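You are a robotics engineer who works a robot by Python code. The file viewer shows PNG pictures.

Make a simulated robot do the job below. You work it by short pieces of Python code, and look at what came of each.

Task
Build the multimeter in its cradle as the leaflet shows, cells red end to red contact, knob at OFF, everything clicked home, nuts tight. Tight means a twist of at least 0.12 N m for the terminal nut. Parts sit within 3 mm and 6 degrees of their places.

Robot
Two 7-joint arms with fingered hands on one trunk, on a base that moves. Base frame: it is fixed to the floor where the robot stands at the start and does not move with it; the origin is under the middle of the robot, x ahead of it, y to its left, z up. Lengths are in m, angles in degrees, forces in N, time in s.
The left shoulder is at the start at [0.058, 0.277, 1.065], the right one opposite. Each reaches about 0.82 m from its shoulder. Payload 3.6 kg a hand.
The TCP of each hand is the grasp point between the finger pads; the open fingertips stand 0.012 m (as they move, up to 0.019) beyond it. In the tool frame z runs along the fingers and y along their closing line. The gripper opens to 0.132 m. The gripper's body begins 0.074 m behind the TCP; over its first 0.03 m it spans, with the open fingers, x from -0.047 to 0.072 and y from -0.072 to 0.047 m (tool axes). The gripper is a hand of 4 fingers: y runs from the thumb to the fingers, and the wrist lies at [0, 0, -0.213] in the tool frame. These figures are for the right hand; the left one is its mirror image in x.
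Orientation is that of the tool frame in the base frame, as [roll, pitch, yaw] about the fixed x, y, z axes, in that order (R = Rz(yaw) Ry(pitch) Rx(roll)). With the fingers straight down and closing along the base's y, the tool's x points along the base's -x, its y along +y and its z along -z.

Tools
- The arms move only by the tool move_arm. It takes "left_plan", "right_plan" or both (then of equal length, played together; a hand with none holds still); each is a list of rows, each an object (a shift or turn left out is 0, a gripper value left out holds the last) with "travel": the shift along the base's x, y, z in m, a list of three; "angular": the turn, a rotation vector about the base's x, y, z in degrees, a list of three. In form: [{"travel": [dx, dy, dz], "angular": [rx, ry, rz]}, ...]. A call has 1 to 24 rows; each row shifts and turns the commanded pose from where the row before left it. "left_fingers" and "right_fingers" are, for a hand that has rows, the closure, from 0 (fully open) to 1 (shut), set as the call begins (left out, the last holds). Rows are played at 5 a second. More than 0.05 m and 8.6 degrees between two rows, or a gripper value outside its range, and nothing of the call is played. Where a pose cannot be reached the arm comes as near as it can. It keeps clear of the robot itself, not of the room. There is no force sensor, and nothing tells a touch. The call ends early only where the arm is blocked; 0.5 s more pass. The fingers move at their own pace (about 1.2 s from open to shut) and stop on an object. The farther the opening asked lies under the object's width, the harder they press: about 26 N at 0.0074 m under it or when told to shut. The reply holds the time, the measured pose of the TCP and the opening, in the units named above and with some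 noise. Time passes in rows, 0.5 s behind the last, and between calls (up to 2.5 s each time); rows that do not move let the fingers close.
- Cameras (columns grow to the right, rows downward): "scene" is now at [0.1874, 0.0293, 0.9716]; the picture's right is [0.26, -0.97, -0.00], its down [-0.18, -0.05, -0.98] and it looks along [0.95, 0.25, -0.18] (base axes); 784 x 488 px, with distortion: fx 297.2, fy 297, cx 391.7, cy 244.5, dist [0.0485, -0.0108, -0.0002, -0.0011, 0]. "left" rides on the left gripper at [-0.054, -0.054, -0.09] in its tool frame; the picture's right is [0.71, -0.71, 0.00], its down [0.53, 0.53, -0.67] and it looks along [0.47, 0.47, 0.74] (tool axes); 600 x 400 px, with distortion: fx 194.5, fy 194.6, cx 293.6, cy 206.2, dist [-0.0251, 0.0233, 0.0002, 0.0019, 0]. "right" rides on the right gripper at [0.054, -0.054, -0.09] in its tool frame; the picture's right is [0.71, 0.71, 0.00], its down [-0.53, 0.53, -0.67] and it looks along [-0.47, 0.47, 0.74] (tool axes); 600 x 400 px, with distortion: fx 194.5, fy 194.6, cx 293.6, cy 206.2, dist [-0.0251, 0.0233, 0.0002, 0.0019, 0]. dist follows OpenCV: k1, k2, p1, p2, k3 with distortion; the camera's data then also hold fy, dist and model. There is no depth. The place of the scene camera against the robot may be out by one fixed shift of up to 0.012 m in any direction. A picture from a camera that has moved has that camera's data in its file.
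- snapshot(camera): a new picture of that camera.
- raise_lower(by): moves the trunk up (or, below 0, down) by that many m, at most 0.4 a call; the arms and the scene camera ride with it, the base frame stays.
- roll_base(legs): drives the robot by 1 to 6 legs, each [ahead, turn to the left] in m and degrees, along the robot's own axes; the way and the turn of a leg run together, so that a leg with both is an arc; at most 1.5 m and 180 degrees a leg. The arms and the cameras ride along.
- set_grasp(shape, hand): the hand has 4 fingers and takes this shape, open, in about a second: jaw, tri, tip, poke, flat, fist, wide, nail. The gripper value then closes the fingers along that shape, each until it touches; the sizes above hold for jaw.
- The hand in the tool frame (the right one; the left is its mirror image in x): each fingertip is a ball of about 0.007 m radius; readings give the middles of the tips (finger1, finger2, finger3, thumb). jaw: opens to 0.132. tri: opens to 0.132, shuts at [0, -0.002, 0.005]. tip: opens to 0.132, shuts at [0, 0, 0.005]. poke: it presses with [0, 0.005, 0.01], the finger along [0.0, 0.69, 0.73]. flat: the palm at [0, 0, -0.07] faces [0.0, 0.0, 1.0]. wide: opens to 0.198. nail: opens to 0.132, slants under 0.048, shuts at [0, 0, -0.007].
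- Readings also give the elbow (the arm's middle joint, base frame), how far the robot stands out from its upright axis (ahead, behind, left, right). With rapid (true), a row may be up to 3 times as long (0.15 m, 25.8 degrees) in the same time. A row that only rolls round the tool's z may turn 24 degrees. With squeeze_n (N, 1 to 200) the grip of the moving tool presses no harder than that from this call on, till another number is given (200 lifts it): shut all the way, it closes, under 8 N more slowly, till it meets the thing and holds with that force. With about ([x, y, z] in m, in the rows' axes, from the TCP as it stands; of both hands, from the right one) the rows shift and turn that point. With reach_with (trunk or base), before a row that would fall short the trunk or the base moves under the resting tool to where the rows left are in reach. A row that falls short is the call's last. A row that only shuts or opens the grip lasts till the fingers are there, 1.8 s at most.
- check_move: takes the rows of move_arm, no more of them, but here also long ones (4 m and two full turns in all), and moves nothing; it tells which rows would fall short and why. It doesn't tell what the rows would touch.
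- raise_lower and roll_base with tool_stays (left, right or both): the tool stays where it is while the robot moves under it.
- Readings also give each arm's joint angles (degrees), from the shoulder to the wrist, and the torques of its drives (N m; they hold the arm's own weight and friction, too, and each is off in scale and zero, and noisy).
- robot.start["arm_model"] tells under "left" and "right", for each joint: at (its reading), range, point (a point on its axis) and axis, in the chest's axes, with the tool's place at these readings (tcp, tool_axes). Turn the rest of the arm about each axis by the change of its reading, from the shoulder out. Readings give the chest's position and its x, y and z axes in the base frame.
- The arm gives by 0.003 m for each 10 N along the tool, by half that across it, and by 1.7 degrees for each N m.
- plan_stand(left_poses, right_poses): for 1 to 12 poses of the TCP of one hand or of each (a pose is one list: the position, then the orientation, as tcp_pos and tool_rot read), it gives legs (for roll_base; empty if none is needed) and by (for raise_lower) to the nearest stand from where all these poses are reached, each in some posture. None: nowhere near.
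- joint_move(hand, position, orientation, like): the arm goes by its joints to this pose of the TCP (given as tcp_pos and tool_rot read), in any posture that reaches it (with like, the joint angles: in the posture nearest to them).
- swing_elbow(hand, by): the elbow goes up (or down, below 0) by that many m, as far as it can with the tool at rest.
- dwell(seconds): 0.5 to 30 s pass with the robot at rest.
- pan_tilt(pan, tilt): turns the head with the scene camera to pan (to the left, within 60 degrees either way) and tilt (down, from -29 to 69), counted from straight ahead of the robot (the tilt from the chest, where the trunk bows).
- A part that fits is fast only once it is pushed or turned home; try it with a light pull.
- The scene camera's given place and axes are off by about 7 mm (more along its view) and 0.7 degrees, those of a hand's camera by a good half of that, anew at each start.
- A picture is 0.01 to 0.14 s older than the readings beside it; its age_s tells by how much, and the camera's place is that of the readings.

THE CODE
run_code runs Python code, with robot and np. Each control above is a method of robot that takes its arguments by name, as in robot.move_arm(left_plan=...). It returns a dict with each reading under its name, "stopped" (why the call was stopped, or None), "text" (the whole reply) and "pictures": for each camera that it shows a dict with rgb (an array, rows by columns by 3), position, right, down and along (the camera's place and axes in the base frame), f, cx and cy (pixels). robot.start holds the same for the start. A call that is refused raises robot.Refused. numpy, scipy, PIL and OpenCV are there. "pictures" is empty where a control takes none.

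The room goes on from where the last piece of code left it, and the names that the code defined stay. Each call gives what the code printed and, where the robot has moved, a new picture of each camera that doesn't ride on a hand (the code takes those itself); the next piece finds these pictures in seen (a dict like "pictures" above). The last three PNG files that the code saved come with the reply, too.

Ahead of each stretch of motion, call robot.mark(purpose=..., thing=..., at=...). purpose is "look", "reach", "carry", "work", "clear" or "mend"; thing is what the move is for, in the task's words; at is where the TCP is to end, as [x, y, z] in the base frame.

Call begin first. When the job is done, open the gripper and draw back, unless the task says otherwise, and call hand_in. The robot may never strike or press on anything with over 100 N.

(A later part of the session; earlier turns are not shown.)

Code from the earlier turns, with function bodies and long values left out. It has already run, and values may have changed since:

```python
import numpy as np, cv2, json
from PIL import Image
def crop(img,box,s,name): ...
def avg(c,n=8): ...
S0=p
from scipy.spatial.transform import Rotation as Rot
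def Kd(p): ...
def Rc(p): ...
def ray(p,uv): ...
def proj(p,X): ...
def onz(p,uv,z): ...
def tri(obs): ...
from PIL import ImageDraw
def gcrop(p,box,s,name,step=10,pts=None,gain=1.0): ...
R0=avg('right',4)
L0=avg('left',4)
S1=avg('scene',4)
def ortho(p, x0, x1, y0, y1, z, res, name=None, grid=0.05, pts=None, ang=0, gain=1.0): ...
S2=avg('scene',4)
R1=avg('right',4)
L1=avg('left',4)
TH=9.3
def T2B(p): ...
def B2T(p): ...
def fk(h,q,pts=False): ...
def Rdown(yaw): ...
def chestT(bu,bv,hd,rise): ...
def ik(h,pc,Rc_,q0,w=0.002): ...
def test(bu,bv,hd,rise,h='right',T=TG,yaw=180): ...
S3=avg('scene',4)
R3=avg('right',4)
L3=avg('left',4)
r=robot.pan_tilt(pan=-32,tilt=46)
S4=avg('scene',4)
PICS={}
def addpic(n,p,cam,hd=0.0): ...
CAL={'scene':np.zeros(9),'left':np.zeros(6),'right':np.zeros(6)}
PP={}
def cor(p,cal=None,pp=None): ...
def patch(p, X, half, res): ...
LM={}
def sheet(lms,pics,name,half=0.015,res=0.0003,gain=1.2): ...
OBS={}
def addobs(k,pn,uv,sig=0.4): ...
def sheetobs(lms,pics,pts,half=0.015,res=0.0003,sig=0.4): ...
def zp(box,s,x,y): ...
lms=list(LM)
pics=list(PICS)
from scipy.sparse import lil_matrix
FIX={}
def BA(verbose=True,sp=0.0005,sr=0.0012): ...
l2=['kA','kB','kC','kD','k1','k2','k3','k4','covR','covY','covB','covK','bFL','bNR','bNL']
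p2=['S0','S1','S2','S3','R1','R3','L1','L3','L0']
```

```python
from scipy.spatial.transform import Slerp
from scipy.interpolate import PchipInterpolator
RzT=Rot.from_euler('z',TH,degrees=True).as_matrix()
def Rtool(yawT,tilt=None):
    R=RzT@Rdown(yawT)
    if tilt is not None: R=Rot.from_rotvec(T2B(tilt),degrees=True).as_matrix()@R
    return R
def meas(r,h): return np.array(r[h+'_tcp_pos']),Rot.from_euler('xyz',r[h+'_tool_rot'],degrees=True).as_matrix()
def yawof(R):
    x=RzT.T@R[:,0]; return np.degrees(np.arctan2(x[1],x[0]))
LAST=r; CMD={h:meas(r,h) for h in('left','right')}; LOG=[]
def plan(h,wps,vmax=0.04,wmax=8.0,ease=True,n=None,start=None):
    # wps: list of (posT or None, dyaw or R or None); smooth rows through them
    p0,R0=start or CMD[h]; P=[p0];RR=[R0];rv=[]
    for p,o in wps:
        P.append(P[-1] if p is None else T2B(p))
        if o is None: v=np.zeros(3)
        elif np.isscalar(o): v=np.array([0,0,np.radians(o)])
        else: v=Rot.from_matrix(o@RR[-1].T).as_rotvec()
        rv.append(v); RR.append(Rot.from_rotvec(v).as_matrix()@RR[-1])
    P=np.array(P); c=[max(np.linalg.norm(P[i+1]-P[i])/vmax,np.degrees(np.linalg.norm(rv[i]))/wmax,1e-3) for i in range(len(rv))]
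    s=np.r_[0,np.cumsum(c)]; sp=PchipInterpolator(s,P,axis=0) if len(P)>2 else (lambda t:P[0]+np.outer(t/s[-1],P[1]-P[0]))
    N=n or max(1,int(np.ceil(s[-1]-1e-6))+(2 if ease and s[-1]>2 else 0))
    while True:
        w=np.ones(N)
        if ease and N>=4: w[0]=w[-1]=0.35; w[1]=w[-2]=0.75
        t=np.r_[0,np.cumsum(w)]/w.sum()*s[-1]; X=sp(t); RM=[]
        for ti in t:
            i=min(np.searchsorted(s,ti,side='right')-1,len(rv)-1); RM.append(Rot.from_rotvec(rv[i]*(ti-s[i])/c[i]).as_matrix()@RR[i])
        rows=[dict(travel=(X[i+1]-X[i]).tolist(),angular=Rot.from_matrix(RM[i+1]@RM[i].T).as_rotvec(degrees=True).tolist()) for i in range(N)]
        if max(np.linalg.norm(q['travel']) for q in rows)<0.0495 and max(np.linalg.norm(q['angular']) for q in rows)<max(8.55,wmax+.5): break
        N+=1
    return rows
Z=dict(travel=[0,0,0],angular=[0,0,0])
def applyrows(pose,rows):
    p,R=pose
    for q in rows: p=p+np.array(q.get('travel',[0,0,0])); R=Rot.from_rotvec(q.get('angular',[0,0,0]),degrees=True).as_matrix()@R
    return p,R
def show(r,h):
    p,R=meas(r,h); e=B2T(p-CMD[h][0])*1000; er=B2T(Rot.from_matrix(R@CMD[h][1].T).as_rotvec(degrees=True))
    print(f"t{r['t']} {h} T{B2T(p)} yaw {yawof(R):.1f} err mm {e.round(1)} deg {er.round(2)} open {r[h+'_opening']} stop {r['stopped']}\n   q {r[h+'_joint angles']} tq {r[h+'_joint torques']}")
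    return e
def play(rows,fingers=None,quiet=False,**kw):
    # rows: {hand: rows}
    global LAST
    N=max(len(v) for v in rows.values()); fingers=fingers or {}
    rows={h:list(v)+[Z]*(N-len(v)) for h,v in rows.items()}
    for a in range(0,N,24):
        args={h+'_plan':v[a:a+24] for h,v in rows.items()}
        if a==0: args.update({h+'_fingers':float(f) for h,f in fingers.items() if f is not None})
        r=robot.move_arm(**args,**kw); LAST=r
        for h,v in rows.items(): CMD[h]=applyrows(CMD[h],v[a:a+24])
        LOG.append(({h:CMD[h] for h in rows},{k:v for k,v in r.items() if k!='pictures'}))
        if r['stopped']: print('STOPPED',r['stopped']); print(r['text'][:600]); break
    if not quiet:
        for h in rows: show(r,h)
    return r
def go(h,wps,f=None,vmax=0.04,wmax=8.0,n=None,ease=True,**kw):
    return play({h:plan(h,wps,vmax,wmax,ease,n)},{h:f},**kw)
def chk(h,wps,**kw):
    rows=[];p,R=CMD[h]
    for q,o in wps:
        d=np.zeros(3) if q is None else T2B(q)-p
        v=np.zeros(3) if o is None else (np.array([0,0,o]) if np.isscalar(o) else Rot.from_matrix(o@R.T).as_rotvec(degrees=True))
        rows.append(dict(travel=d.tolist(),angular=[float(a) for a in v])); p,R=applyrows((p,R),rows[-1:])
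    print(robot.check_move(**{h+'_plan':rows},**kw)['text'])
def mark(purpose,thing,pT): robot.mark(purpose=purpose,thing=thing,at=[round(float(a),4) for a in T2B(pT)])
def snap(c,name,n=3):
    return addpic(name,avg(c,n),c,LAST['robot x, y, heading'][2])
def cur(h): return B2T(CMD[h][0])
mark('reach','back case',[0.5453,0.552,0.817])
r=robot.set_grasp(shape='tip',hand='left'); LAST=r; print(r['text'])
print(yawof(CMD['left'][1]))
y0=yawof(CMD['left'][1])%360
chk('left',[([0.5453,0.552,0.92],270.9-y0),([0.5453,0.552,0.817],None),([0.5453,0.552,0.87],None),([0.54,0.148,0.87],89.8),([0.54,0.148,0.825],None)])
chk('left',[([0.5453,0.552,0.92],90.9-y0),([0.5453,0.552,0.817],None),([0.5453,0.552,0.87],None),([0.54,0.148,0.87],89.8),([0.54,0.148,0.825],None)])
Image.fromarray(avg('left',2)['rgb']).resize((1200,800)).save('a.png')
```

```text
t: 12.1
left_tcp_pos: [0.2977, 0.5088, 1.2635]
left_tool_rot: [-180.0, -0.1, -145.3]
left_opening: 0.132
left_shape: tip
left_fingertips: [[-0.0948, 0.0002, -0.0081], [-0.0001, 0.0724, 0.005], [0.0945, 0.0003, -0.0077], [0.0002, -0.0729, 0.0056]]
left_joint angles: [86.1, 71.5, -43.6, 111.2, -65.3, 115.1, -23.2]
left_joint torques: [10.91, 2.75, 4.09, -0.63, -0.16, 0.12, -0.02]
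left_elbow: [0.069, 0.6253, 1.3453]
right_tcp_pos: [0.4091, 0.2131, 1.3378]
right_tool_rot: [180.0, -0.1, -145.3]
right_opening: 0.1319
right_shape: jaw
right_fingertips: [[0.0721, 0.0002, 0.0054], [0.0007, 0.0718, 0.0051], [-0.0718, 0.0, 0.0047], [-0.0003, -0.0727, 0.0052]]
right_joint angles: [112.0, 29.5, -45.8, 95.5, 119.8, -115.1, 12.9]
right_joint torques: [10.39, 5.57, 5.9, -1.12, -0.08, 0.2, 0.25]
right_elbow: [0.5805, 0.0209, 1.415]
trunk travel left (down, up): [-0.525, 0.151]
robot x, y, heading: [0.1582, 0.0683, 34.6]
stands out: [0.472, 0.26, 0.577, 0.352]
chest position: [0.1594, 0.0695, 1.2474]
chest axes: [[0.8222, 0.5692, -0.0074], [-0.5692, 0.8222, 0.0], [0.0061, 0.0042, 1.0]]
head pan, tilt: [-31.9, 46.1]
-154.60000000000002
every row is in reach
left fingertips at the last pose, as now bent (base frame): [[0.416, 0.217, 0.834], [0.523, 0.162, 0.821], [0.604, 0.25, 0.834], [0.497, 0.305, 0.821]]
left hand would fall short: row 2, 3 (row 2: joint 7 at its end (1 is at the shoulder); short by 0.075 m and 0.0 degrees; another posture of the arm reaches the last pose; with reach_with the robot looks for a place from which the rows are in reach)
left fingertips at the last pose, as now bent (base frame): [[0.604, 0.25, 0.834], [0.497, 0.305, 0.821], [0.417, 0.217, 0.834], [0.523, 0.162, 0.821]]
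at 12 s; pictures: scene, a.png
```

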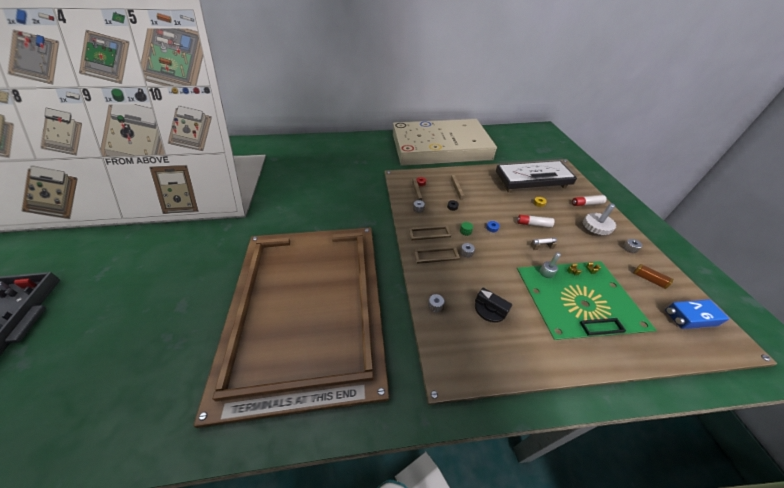

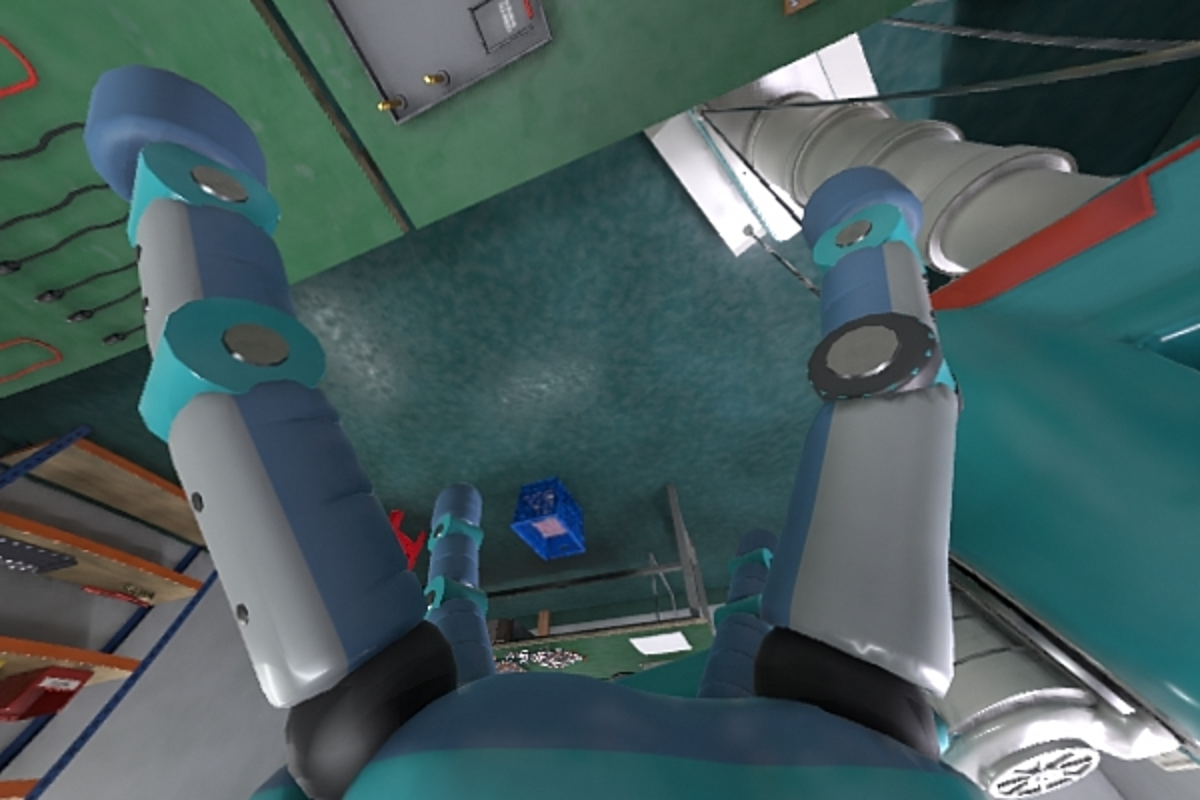

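```python
def cmdprobe(h):
    # where the arm is told to be, read from check_move (moves nothing)
    import re,ast
    tips=np.array(LAST[h+'_fingertips']); p,R=CMD[h]; E=[]
    for k in range(5):
        d=np.ones(3)*0.0002*k
        t=robot.check_move(**{h+'_plan':[dict(travel=d.tolist(),angular=[0,0,0])]})['text']
        W=np.array(ast.literal_eval(re.search(r'\[\[.*\]\]',t).group(0)))
        E.append(W-d-(tips@R.T+p))
    return np.mean(E,0)*1000
print(cmdprobe('left').round(2)); print(cmdprobe('right').round(2))
mark('reach','back case',[0.5453,0.552,0.817])
go('left',[([0.5453,0.552,0.895],Rtool(270.9))])
L4=snap('left','L4')
gcrop(L4,(0,0,600,400),2.5,'a.png',50,gain=1.2)
print(cmdprobe('left').round(2))
```

```text
[[ 1.26  0.16  0.97]
 [ 0.64  0.52  1.1 ]
 [ 0.75 -0.56  1.24]
 [ 1.37  0.15  1.7 ]]
[[-0.4  -1.41  1.07]
 [-0.14 -0.73  0.7 ]
 [-0.42 -1.17  0.43]
 [-0.63 -1.7   0.8 ]]
t15.8 left T[0.5453 0.5521 0.8956] yaw -89.0 err mm [-0.   0.1  0.6] deg [ 0.2 -0.1  0.1] open 0.1316 stop None
   q [66.8, 44.0, -74.9, 63.4, -96.1, 74.5, 7.9] tq [16.09, 5.54, 4.28, 1.56, -0.09, 0.22, -0.05]
[[ 1.37  0.77  0.7 ]
 [ 0.35 -0.14  1.  ]
 [ 1.43 -0.21  1.3 ]
 [ 0.89  0.62  1.6 ]]
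at 16 s; pictures: scene, a.png
```

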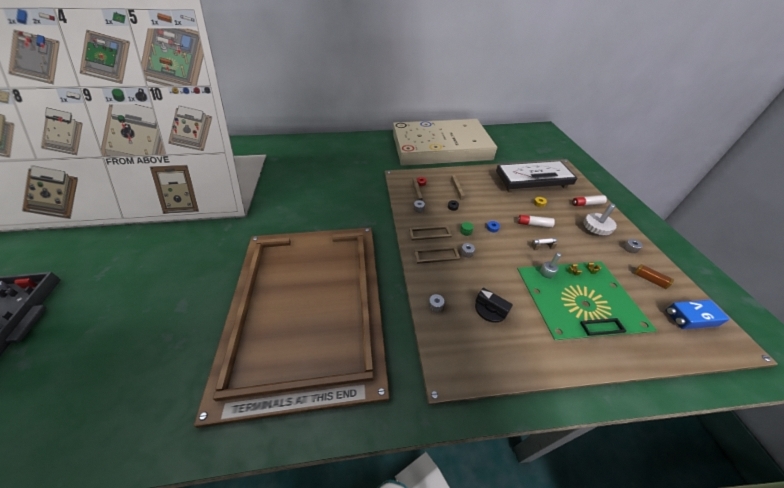

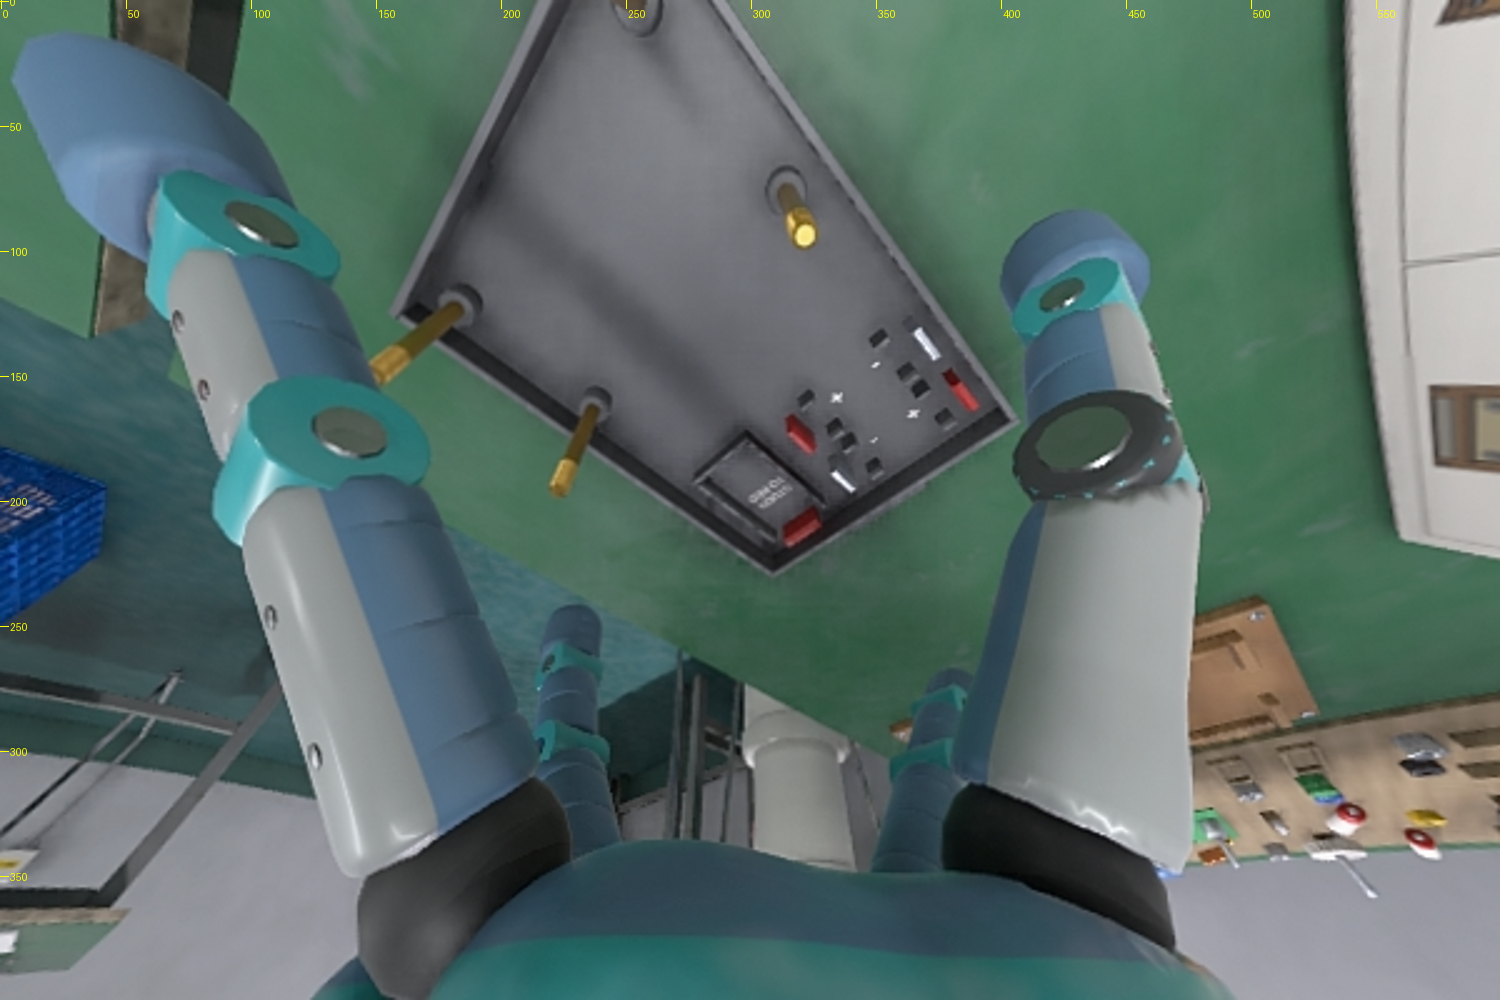

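```python
print(LAST['left_fingertips'])
for h in ('left','right'):
    e=cmdprobe(h).mean(0)/1000; CMD[h]=(CMD[h][0]+e,CMD[h][1])
print(cur('left'))
b=(0,0)
addobs('kD','L4',zp(b,2.5,804,235),.4); addobs('kB','L4',zp(b,2.5,560,489),.4); addobs('kA','L4',zp(b,2.5,378,377),.6)
addobs('cFL','L4',zp(b,2.5,1257,616),.5);addobs('cFR','L4',zp(b,2.5,1308,715),.7)
gcrop(L4,(140,100,420,240),6,'a.png',10,gain=1.3)
ortho(cor('L4'),0.45,0.65,0.42,0.68,0.815,0.0002,'b.png',0.01,ang=TH,gain=1.3)
```

```text
[[-0.0966, 0.0006, -0.0105], [-0.0001, 0.0724, 0.005], [0.0945, 0.0003, -0.0077], [0.0002, -0.0729, 0.0056]]
[0.5463 0.5521 0.8962]
at 16 s; pictures: scene, a.png, b.png
```

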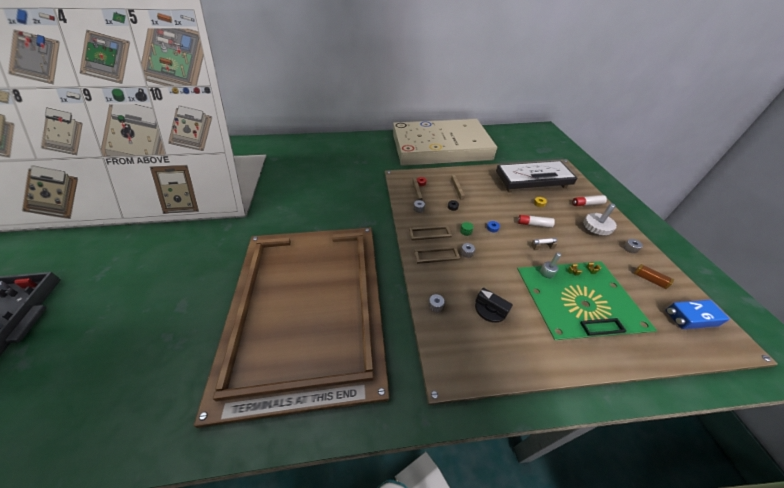

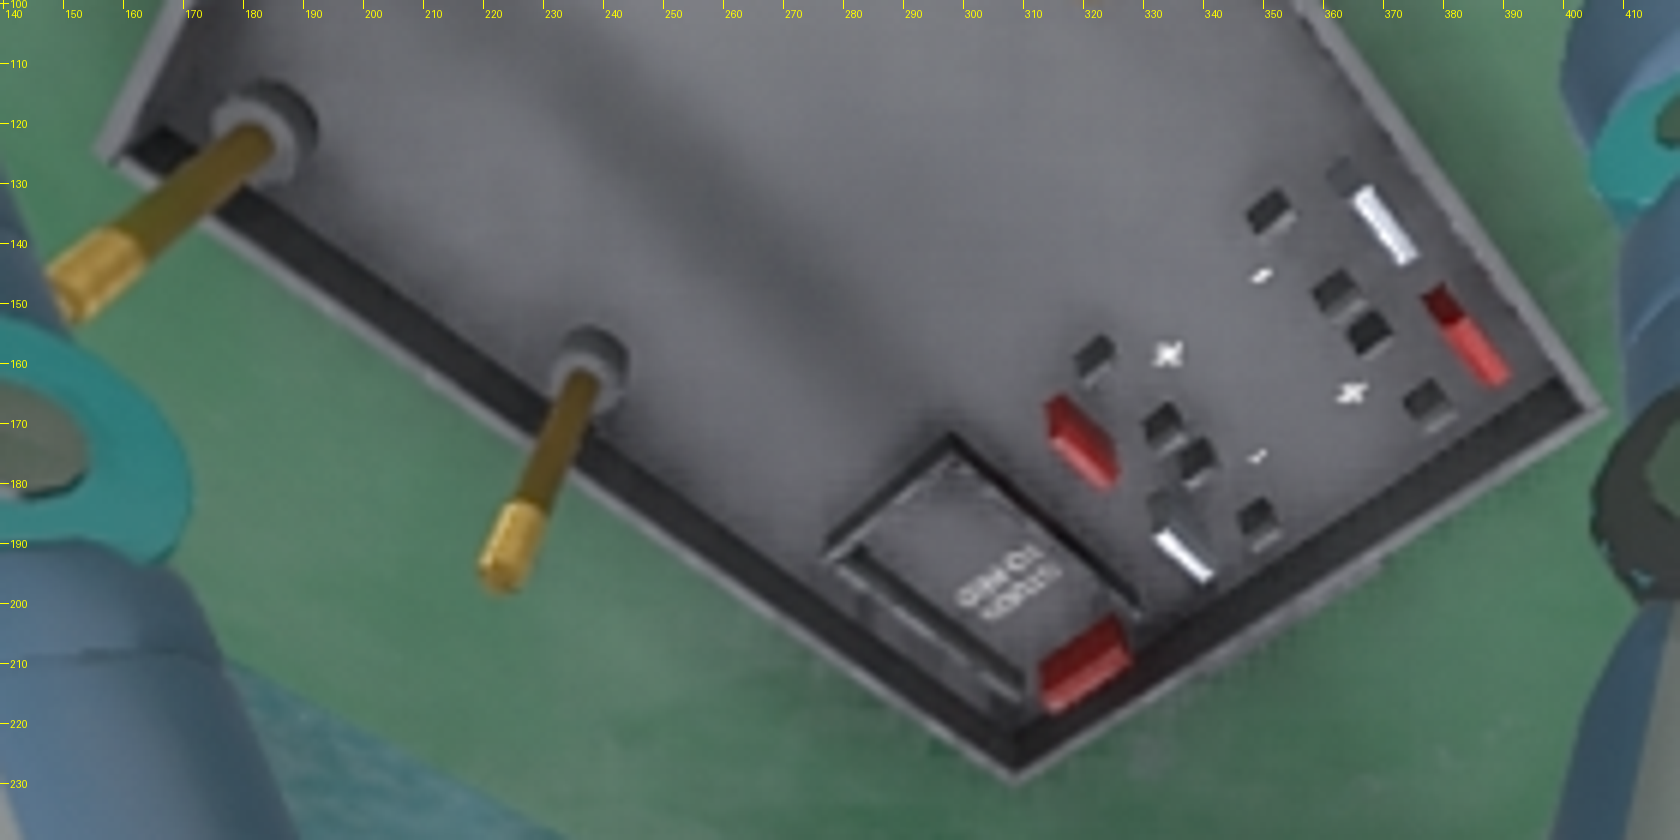

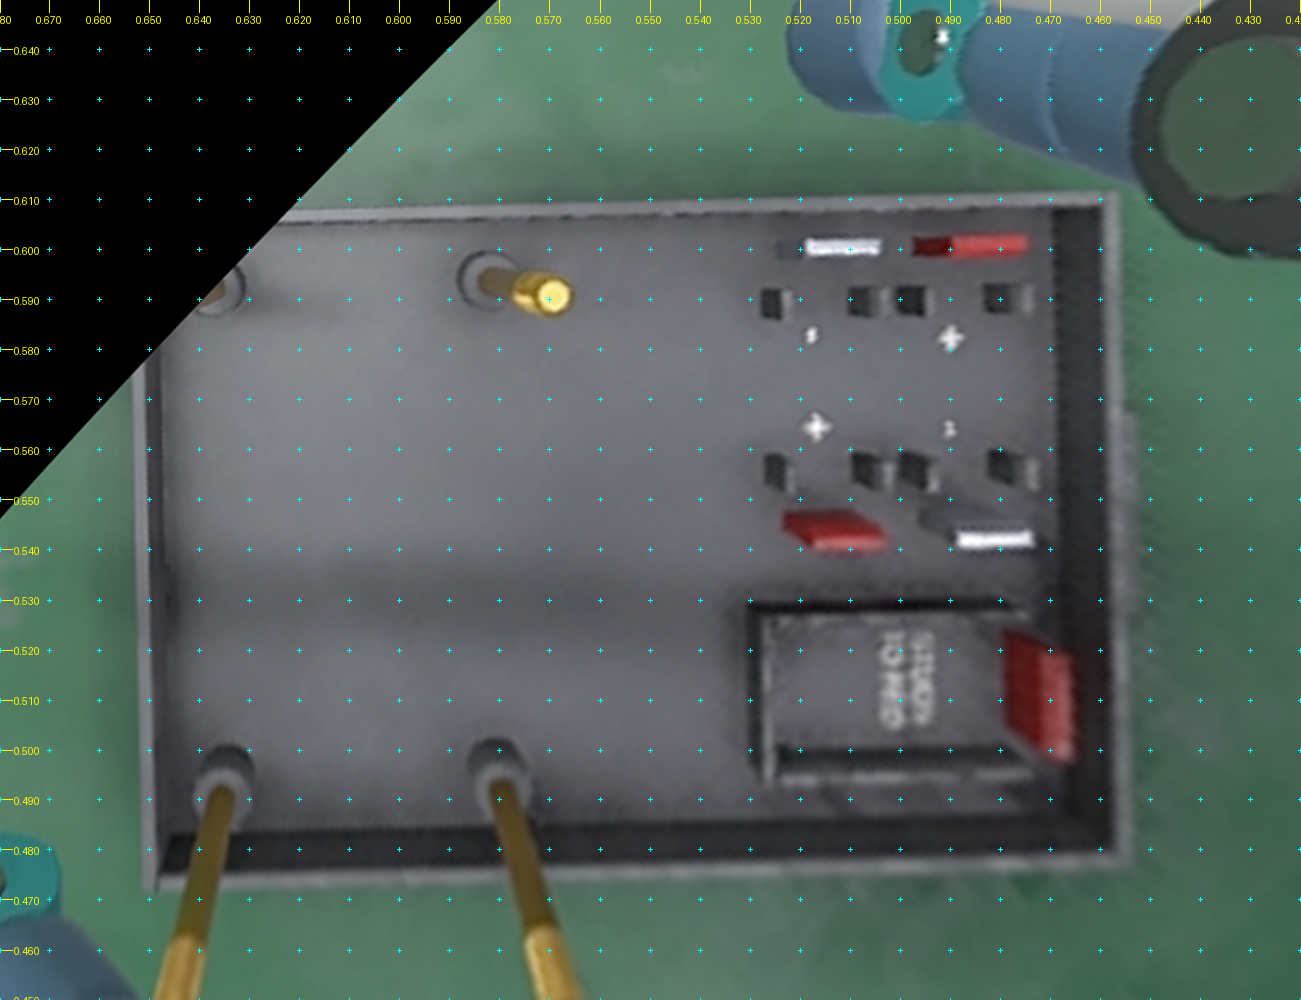

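```python
b=(140,100)
addobs('k1','L4',zp(b,6,98,160),.5); addobs('k3','L4',zp(b,6,1609,411),.5); addobs('k4','L4',zp(b,6,1015,786),.5)
addobs('kA','L4',zp(b,6,64,297),.6); addobs('kB','L4',zp(b,6,499,578),.4)
for k,a,c in [('p+1',(1168,354),(930,797)),('p+2',(1352,392),(1137,874)),('p-1',(1261,275),(1028,774)),('p-2',(1257,456),(1034,896))]:
    addobs(k,'L4',zp(b,6,*a),.3); addobs(k,'S3',zp((385,145),11,*c),.4 if k in('p+2','p-1') else .8); LM[k]=tri([(cor(pn),o[0]) for pn,o in OBS[k].items()])[0]
BA(verbose=1)
for k in LM:
    if k[0]=='k' or k[:2] in('p+','p-'): print(k,B2T(LM[k]))
MOUNT={'left':np.array([-0.054,-0.054,-0.09]),'right':np.array([0.054,-0.054,-0.09])}
def toolpic(p,cal=None):
    # the picture with its camera in the tool frame
    h=p['cam']; sx=1 if h=='right' else -1
    al=np.array([-sx*0.4718,0.4718,0.7448]); rt=np.array([1,sx,0])/2**.5; al/=np.linalg.norm(al); dn=np.cross(al,rt)
    q=dict(p); q.update(position=MOUNT[h].copy(),right=rt,down=dn,along=al,name='tool'); return cor(q,cal,np.zeros(6))
def ballpts(p,C,r):
    d=np.array(C)-p['position']; L=np.linalg.norm(d); d/=L; a=np.cross(d,[0.3,0.1,1]);a/=np.linalg.norm(a);b=np.cross(d,a)
    t=np.linspace(0,2*np.pi,40)[:,None]; rr=r/np.sqrt(L*L-r*r)
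    return proj(p,p['position']+d+rr*(np.cos(t)*a+np.sin(t)*b))
def over(p,box,s,name,curves,step=20,gain=1.2):
    im=gcrop(p,box,s,name,step,gain=gain); d=ImageDraw.Draw(im)
    for c in curves:
        c=np.atleast_2d(c); q=[((u+.5-box[0])*s,(v+.5-box[1])*s) for u,v in c if u>-5000]
        if len(q)>1: d.line(q,fill=(255,0,255))
        elif len(q): x,y=q[0]; d.line([x-5,y,x+5,y],fill=(255,0,255)); d.line([x,y-5,x,y+5],fill=(255,0,255))
    im.save(name)
print(meas(LAST,'left')[1].T@Rc(L4), meas(LAST,'left')[1].T@(L4['position']-meas(LAST,'left')[0]))
J0=[[0.0728,0,.005],[0,.0728,.005],[-.0728,0,.005],[0,-.0728,.005]]
for n,f in(('L1','a.png'),('R3','b.png')):
    tp=toolpic(PICS[n]); over(PICS[n],(120,60,480,280),4.5,f,[ballpts(tp,c,0.007) for c in J0])
```

```text
scene rot deg [ 0.13 -0.08 -0.56] mm [-2.8 -2.  -7.  -0.2  2.8  3.4] +- [0.13 0.1  0.1 ] [0.8 1.2 1. ]
left rot deg [-0.15 -0.14 -0.29] mm [-0.1 -2.5  0.8] +- [0.15 0.13 0.13] [1.1 1.8 1.7]
right rot deg [-0.23  0.23  0.17] mm [-0.6  2.7  1. ] +- [0.16 0.14 0.14] [1.7 2.  1.9]
kA [0.4905 0.6329 0.8654]
kB [0.4915 0.5777 0.8658]
kC [0.5882 0.6326 0.8681]
kD [0.5919 0.5802 0.866 ]
k1 [0.4742 0.6466 0.8192]
k2 [0.6066 0.652  0.8177]
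k3 [0.6096 0.46   0.8181]
k4 [0.4799 0.4568 0.8187]
k4b [0.4798 0.4567 0.8051]
p+1 [0.5617 0.5123 0.808 ]
p+2 [0.5802 0.4842 0.8071]
p-1 [0.5805 0.513  0.8071]
p-2 [0.5613 0.4848 0.8078]
[[ 0.7076  0.5245  0.4736]
 [-0.7067  0.5243  0.4751]
 [ 0.0009 -0.6708  0.7416]] [-0.0541 -0.0542 -0.0911]
at 16 s; pictures: a.png, b.png
```

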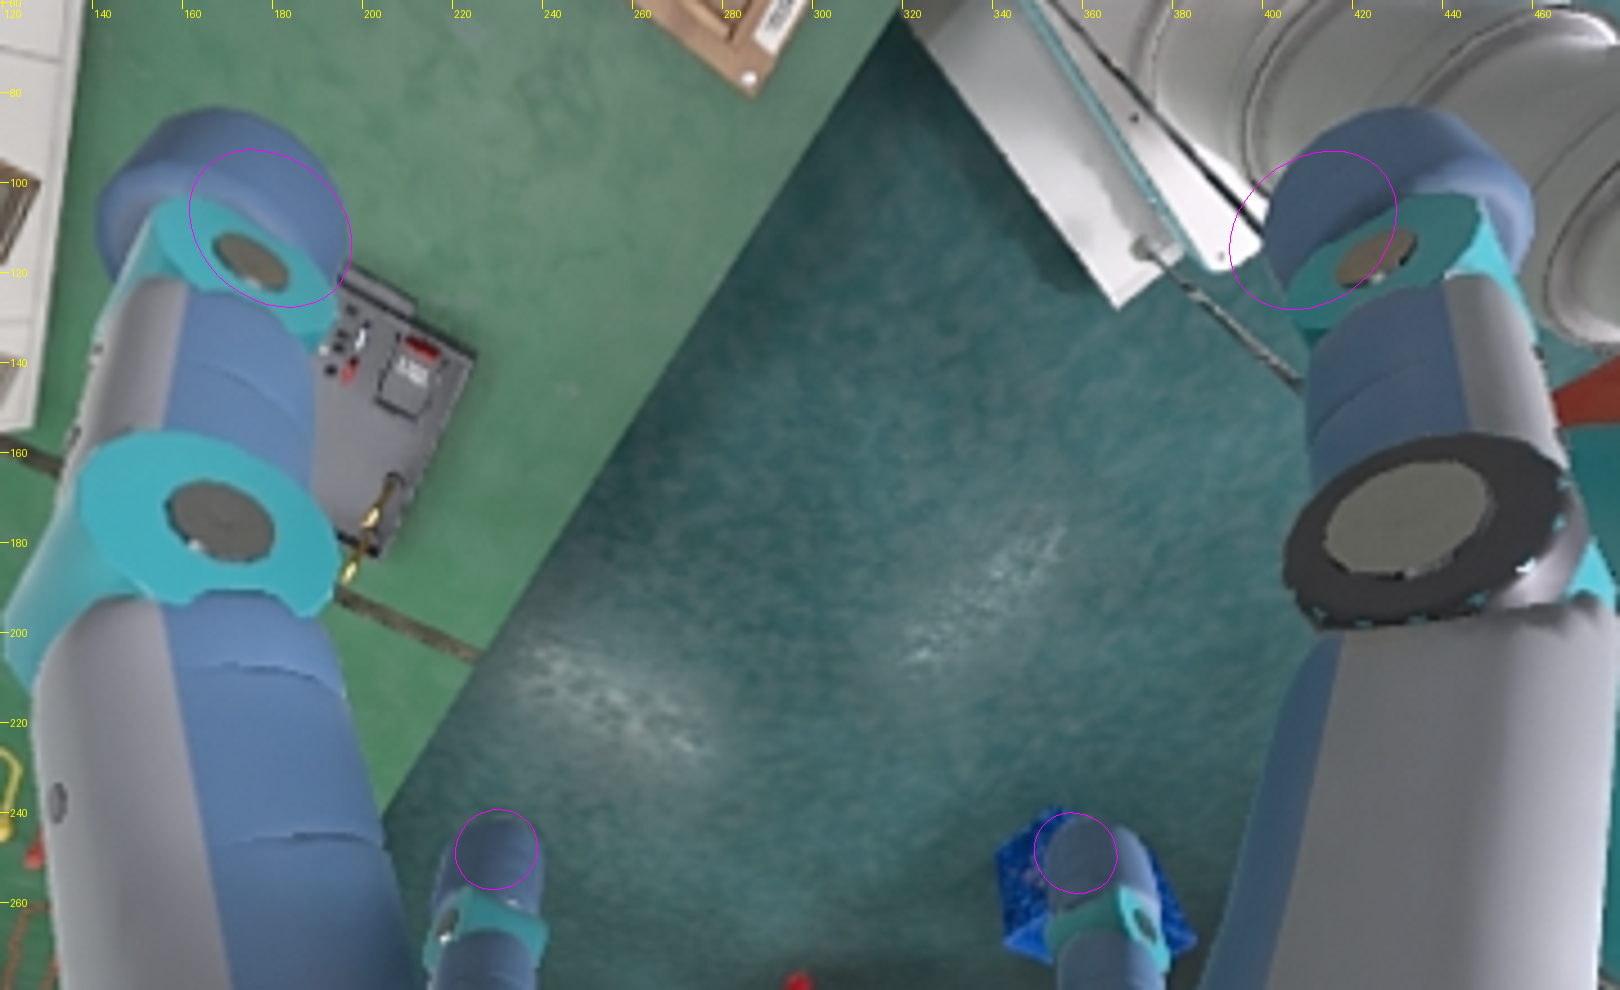

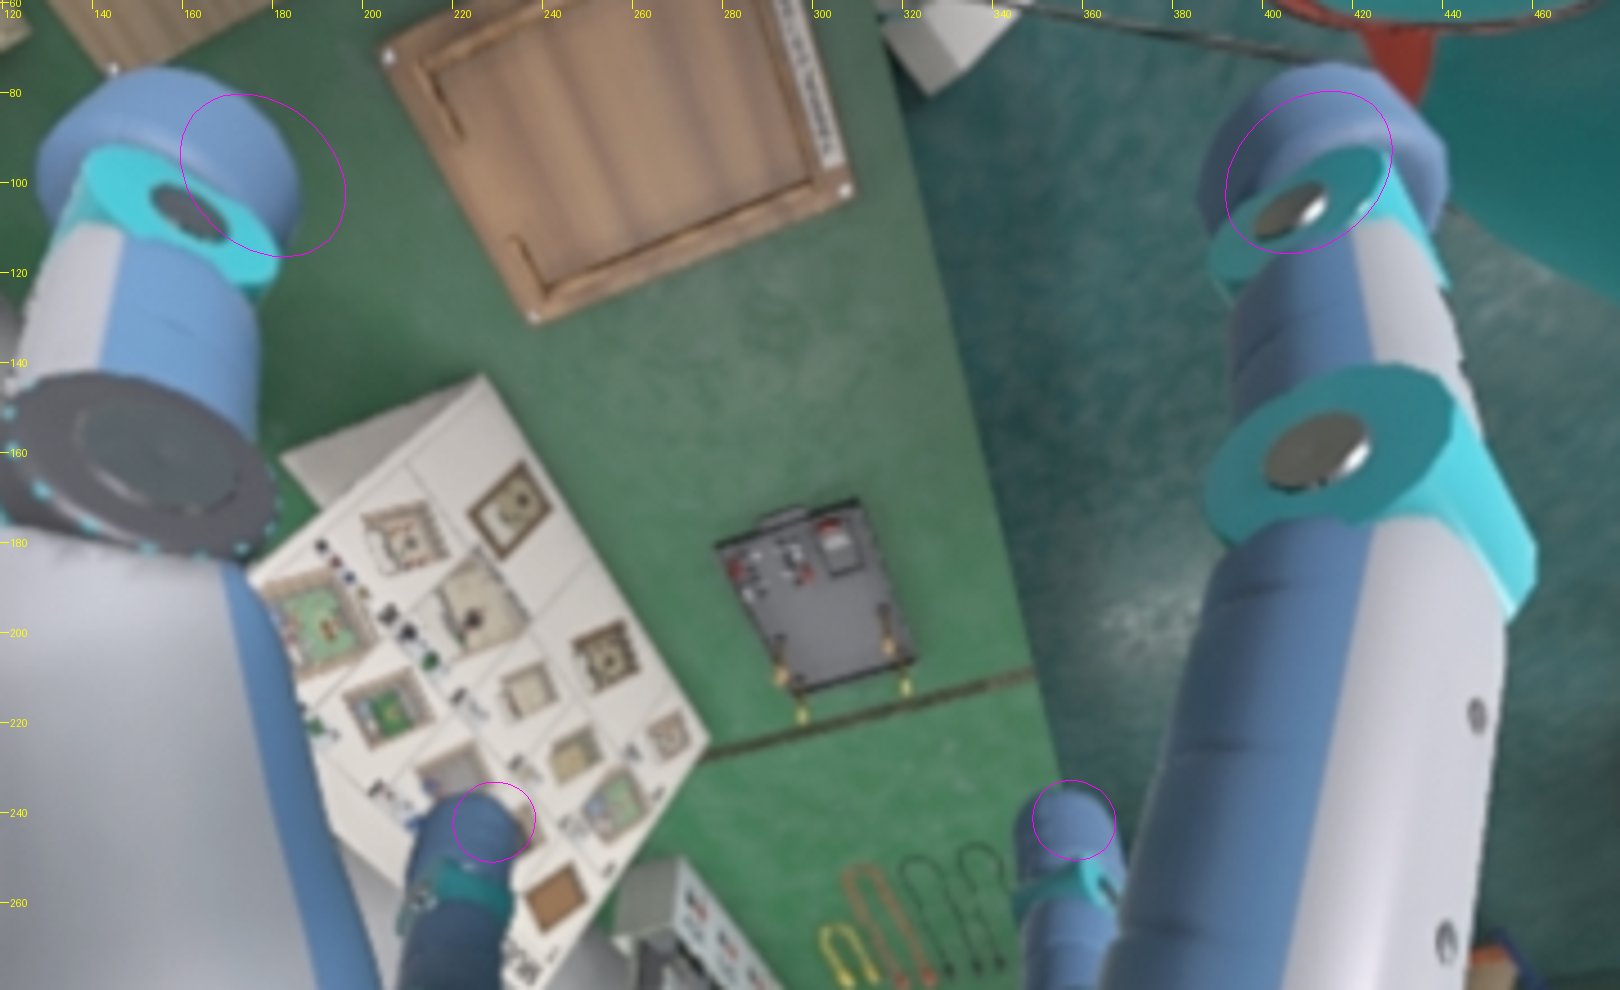

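```python
def multi(items,name,s=8,gain=1.3,cols=4):
    ims=[gcrop(p,b,s,'tmp.jpg',10,gain=gain) for p,b in items]
    w,h=ims[0].size; rows=-(-len(ims)//cols)
    im=Image.new('RGB',(w*cols,h*rows))
    for i,a in enumerate(ims): im.paste(a,((i%cols)*w,(i//cols)*h))
    im.save(name)
BL=[(150,95),(400,95),(205,235),(345,235),(145,150),(405,150),(205,275),(345,275)]
BR=[(135,82),(382,82),(195,230),(340,230),(130,137),(387,137),(192,270),(342,270)]
multi([(PICS['L3'],(x,y,x+50,y+50)) for x,y in BL],'a.png',gain=1.6)
multi([(PICS['R1'],(x,y,x+50,y+50)) for x,y in BR],'b.png',gain=1.3)
```

```text
at 16 s; pictures: a.png, b.png
```

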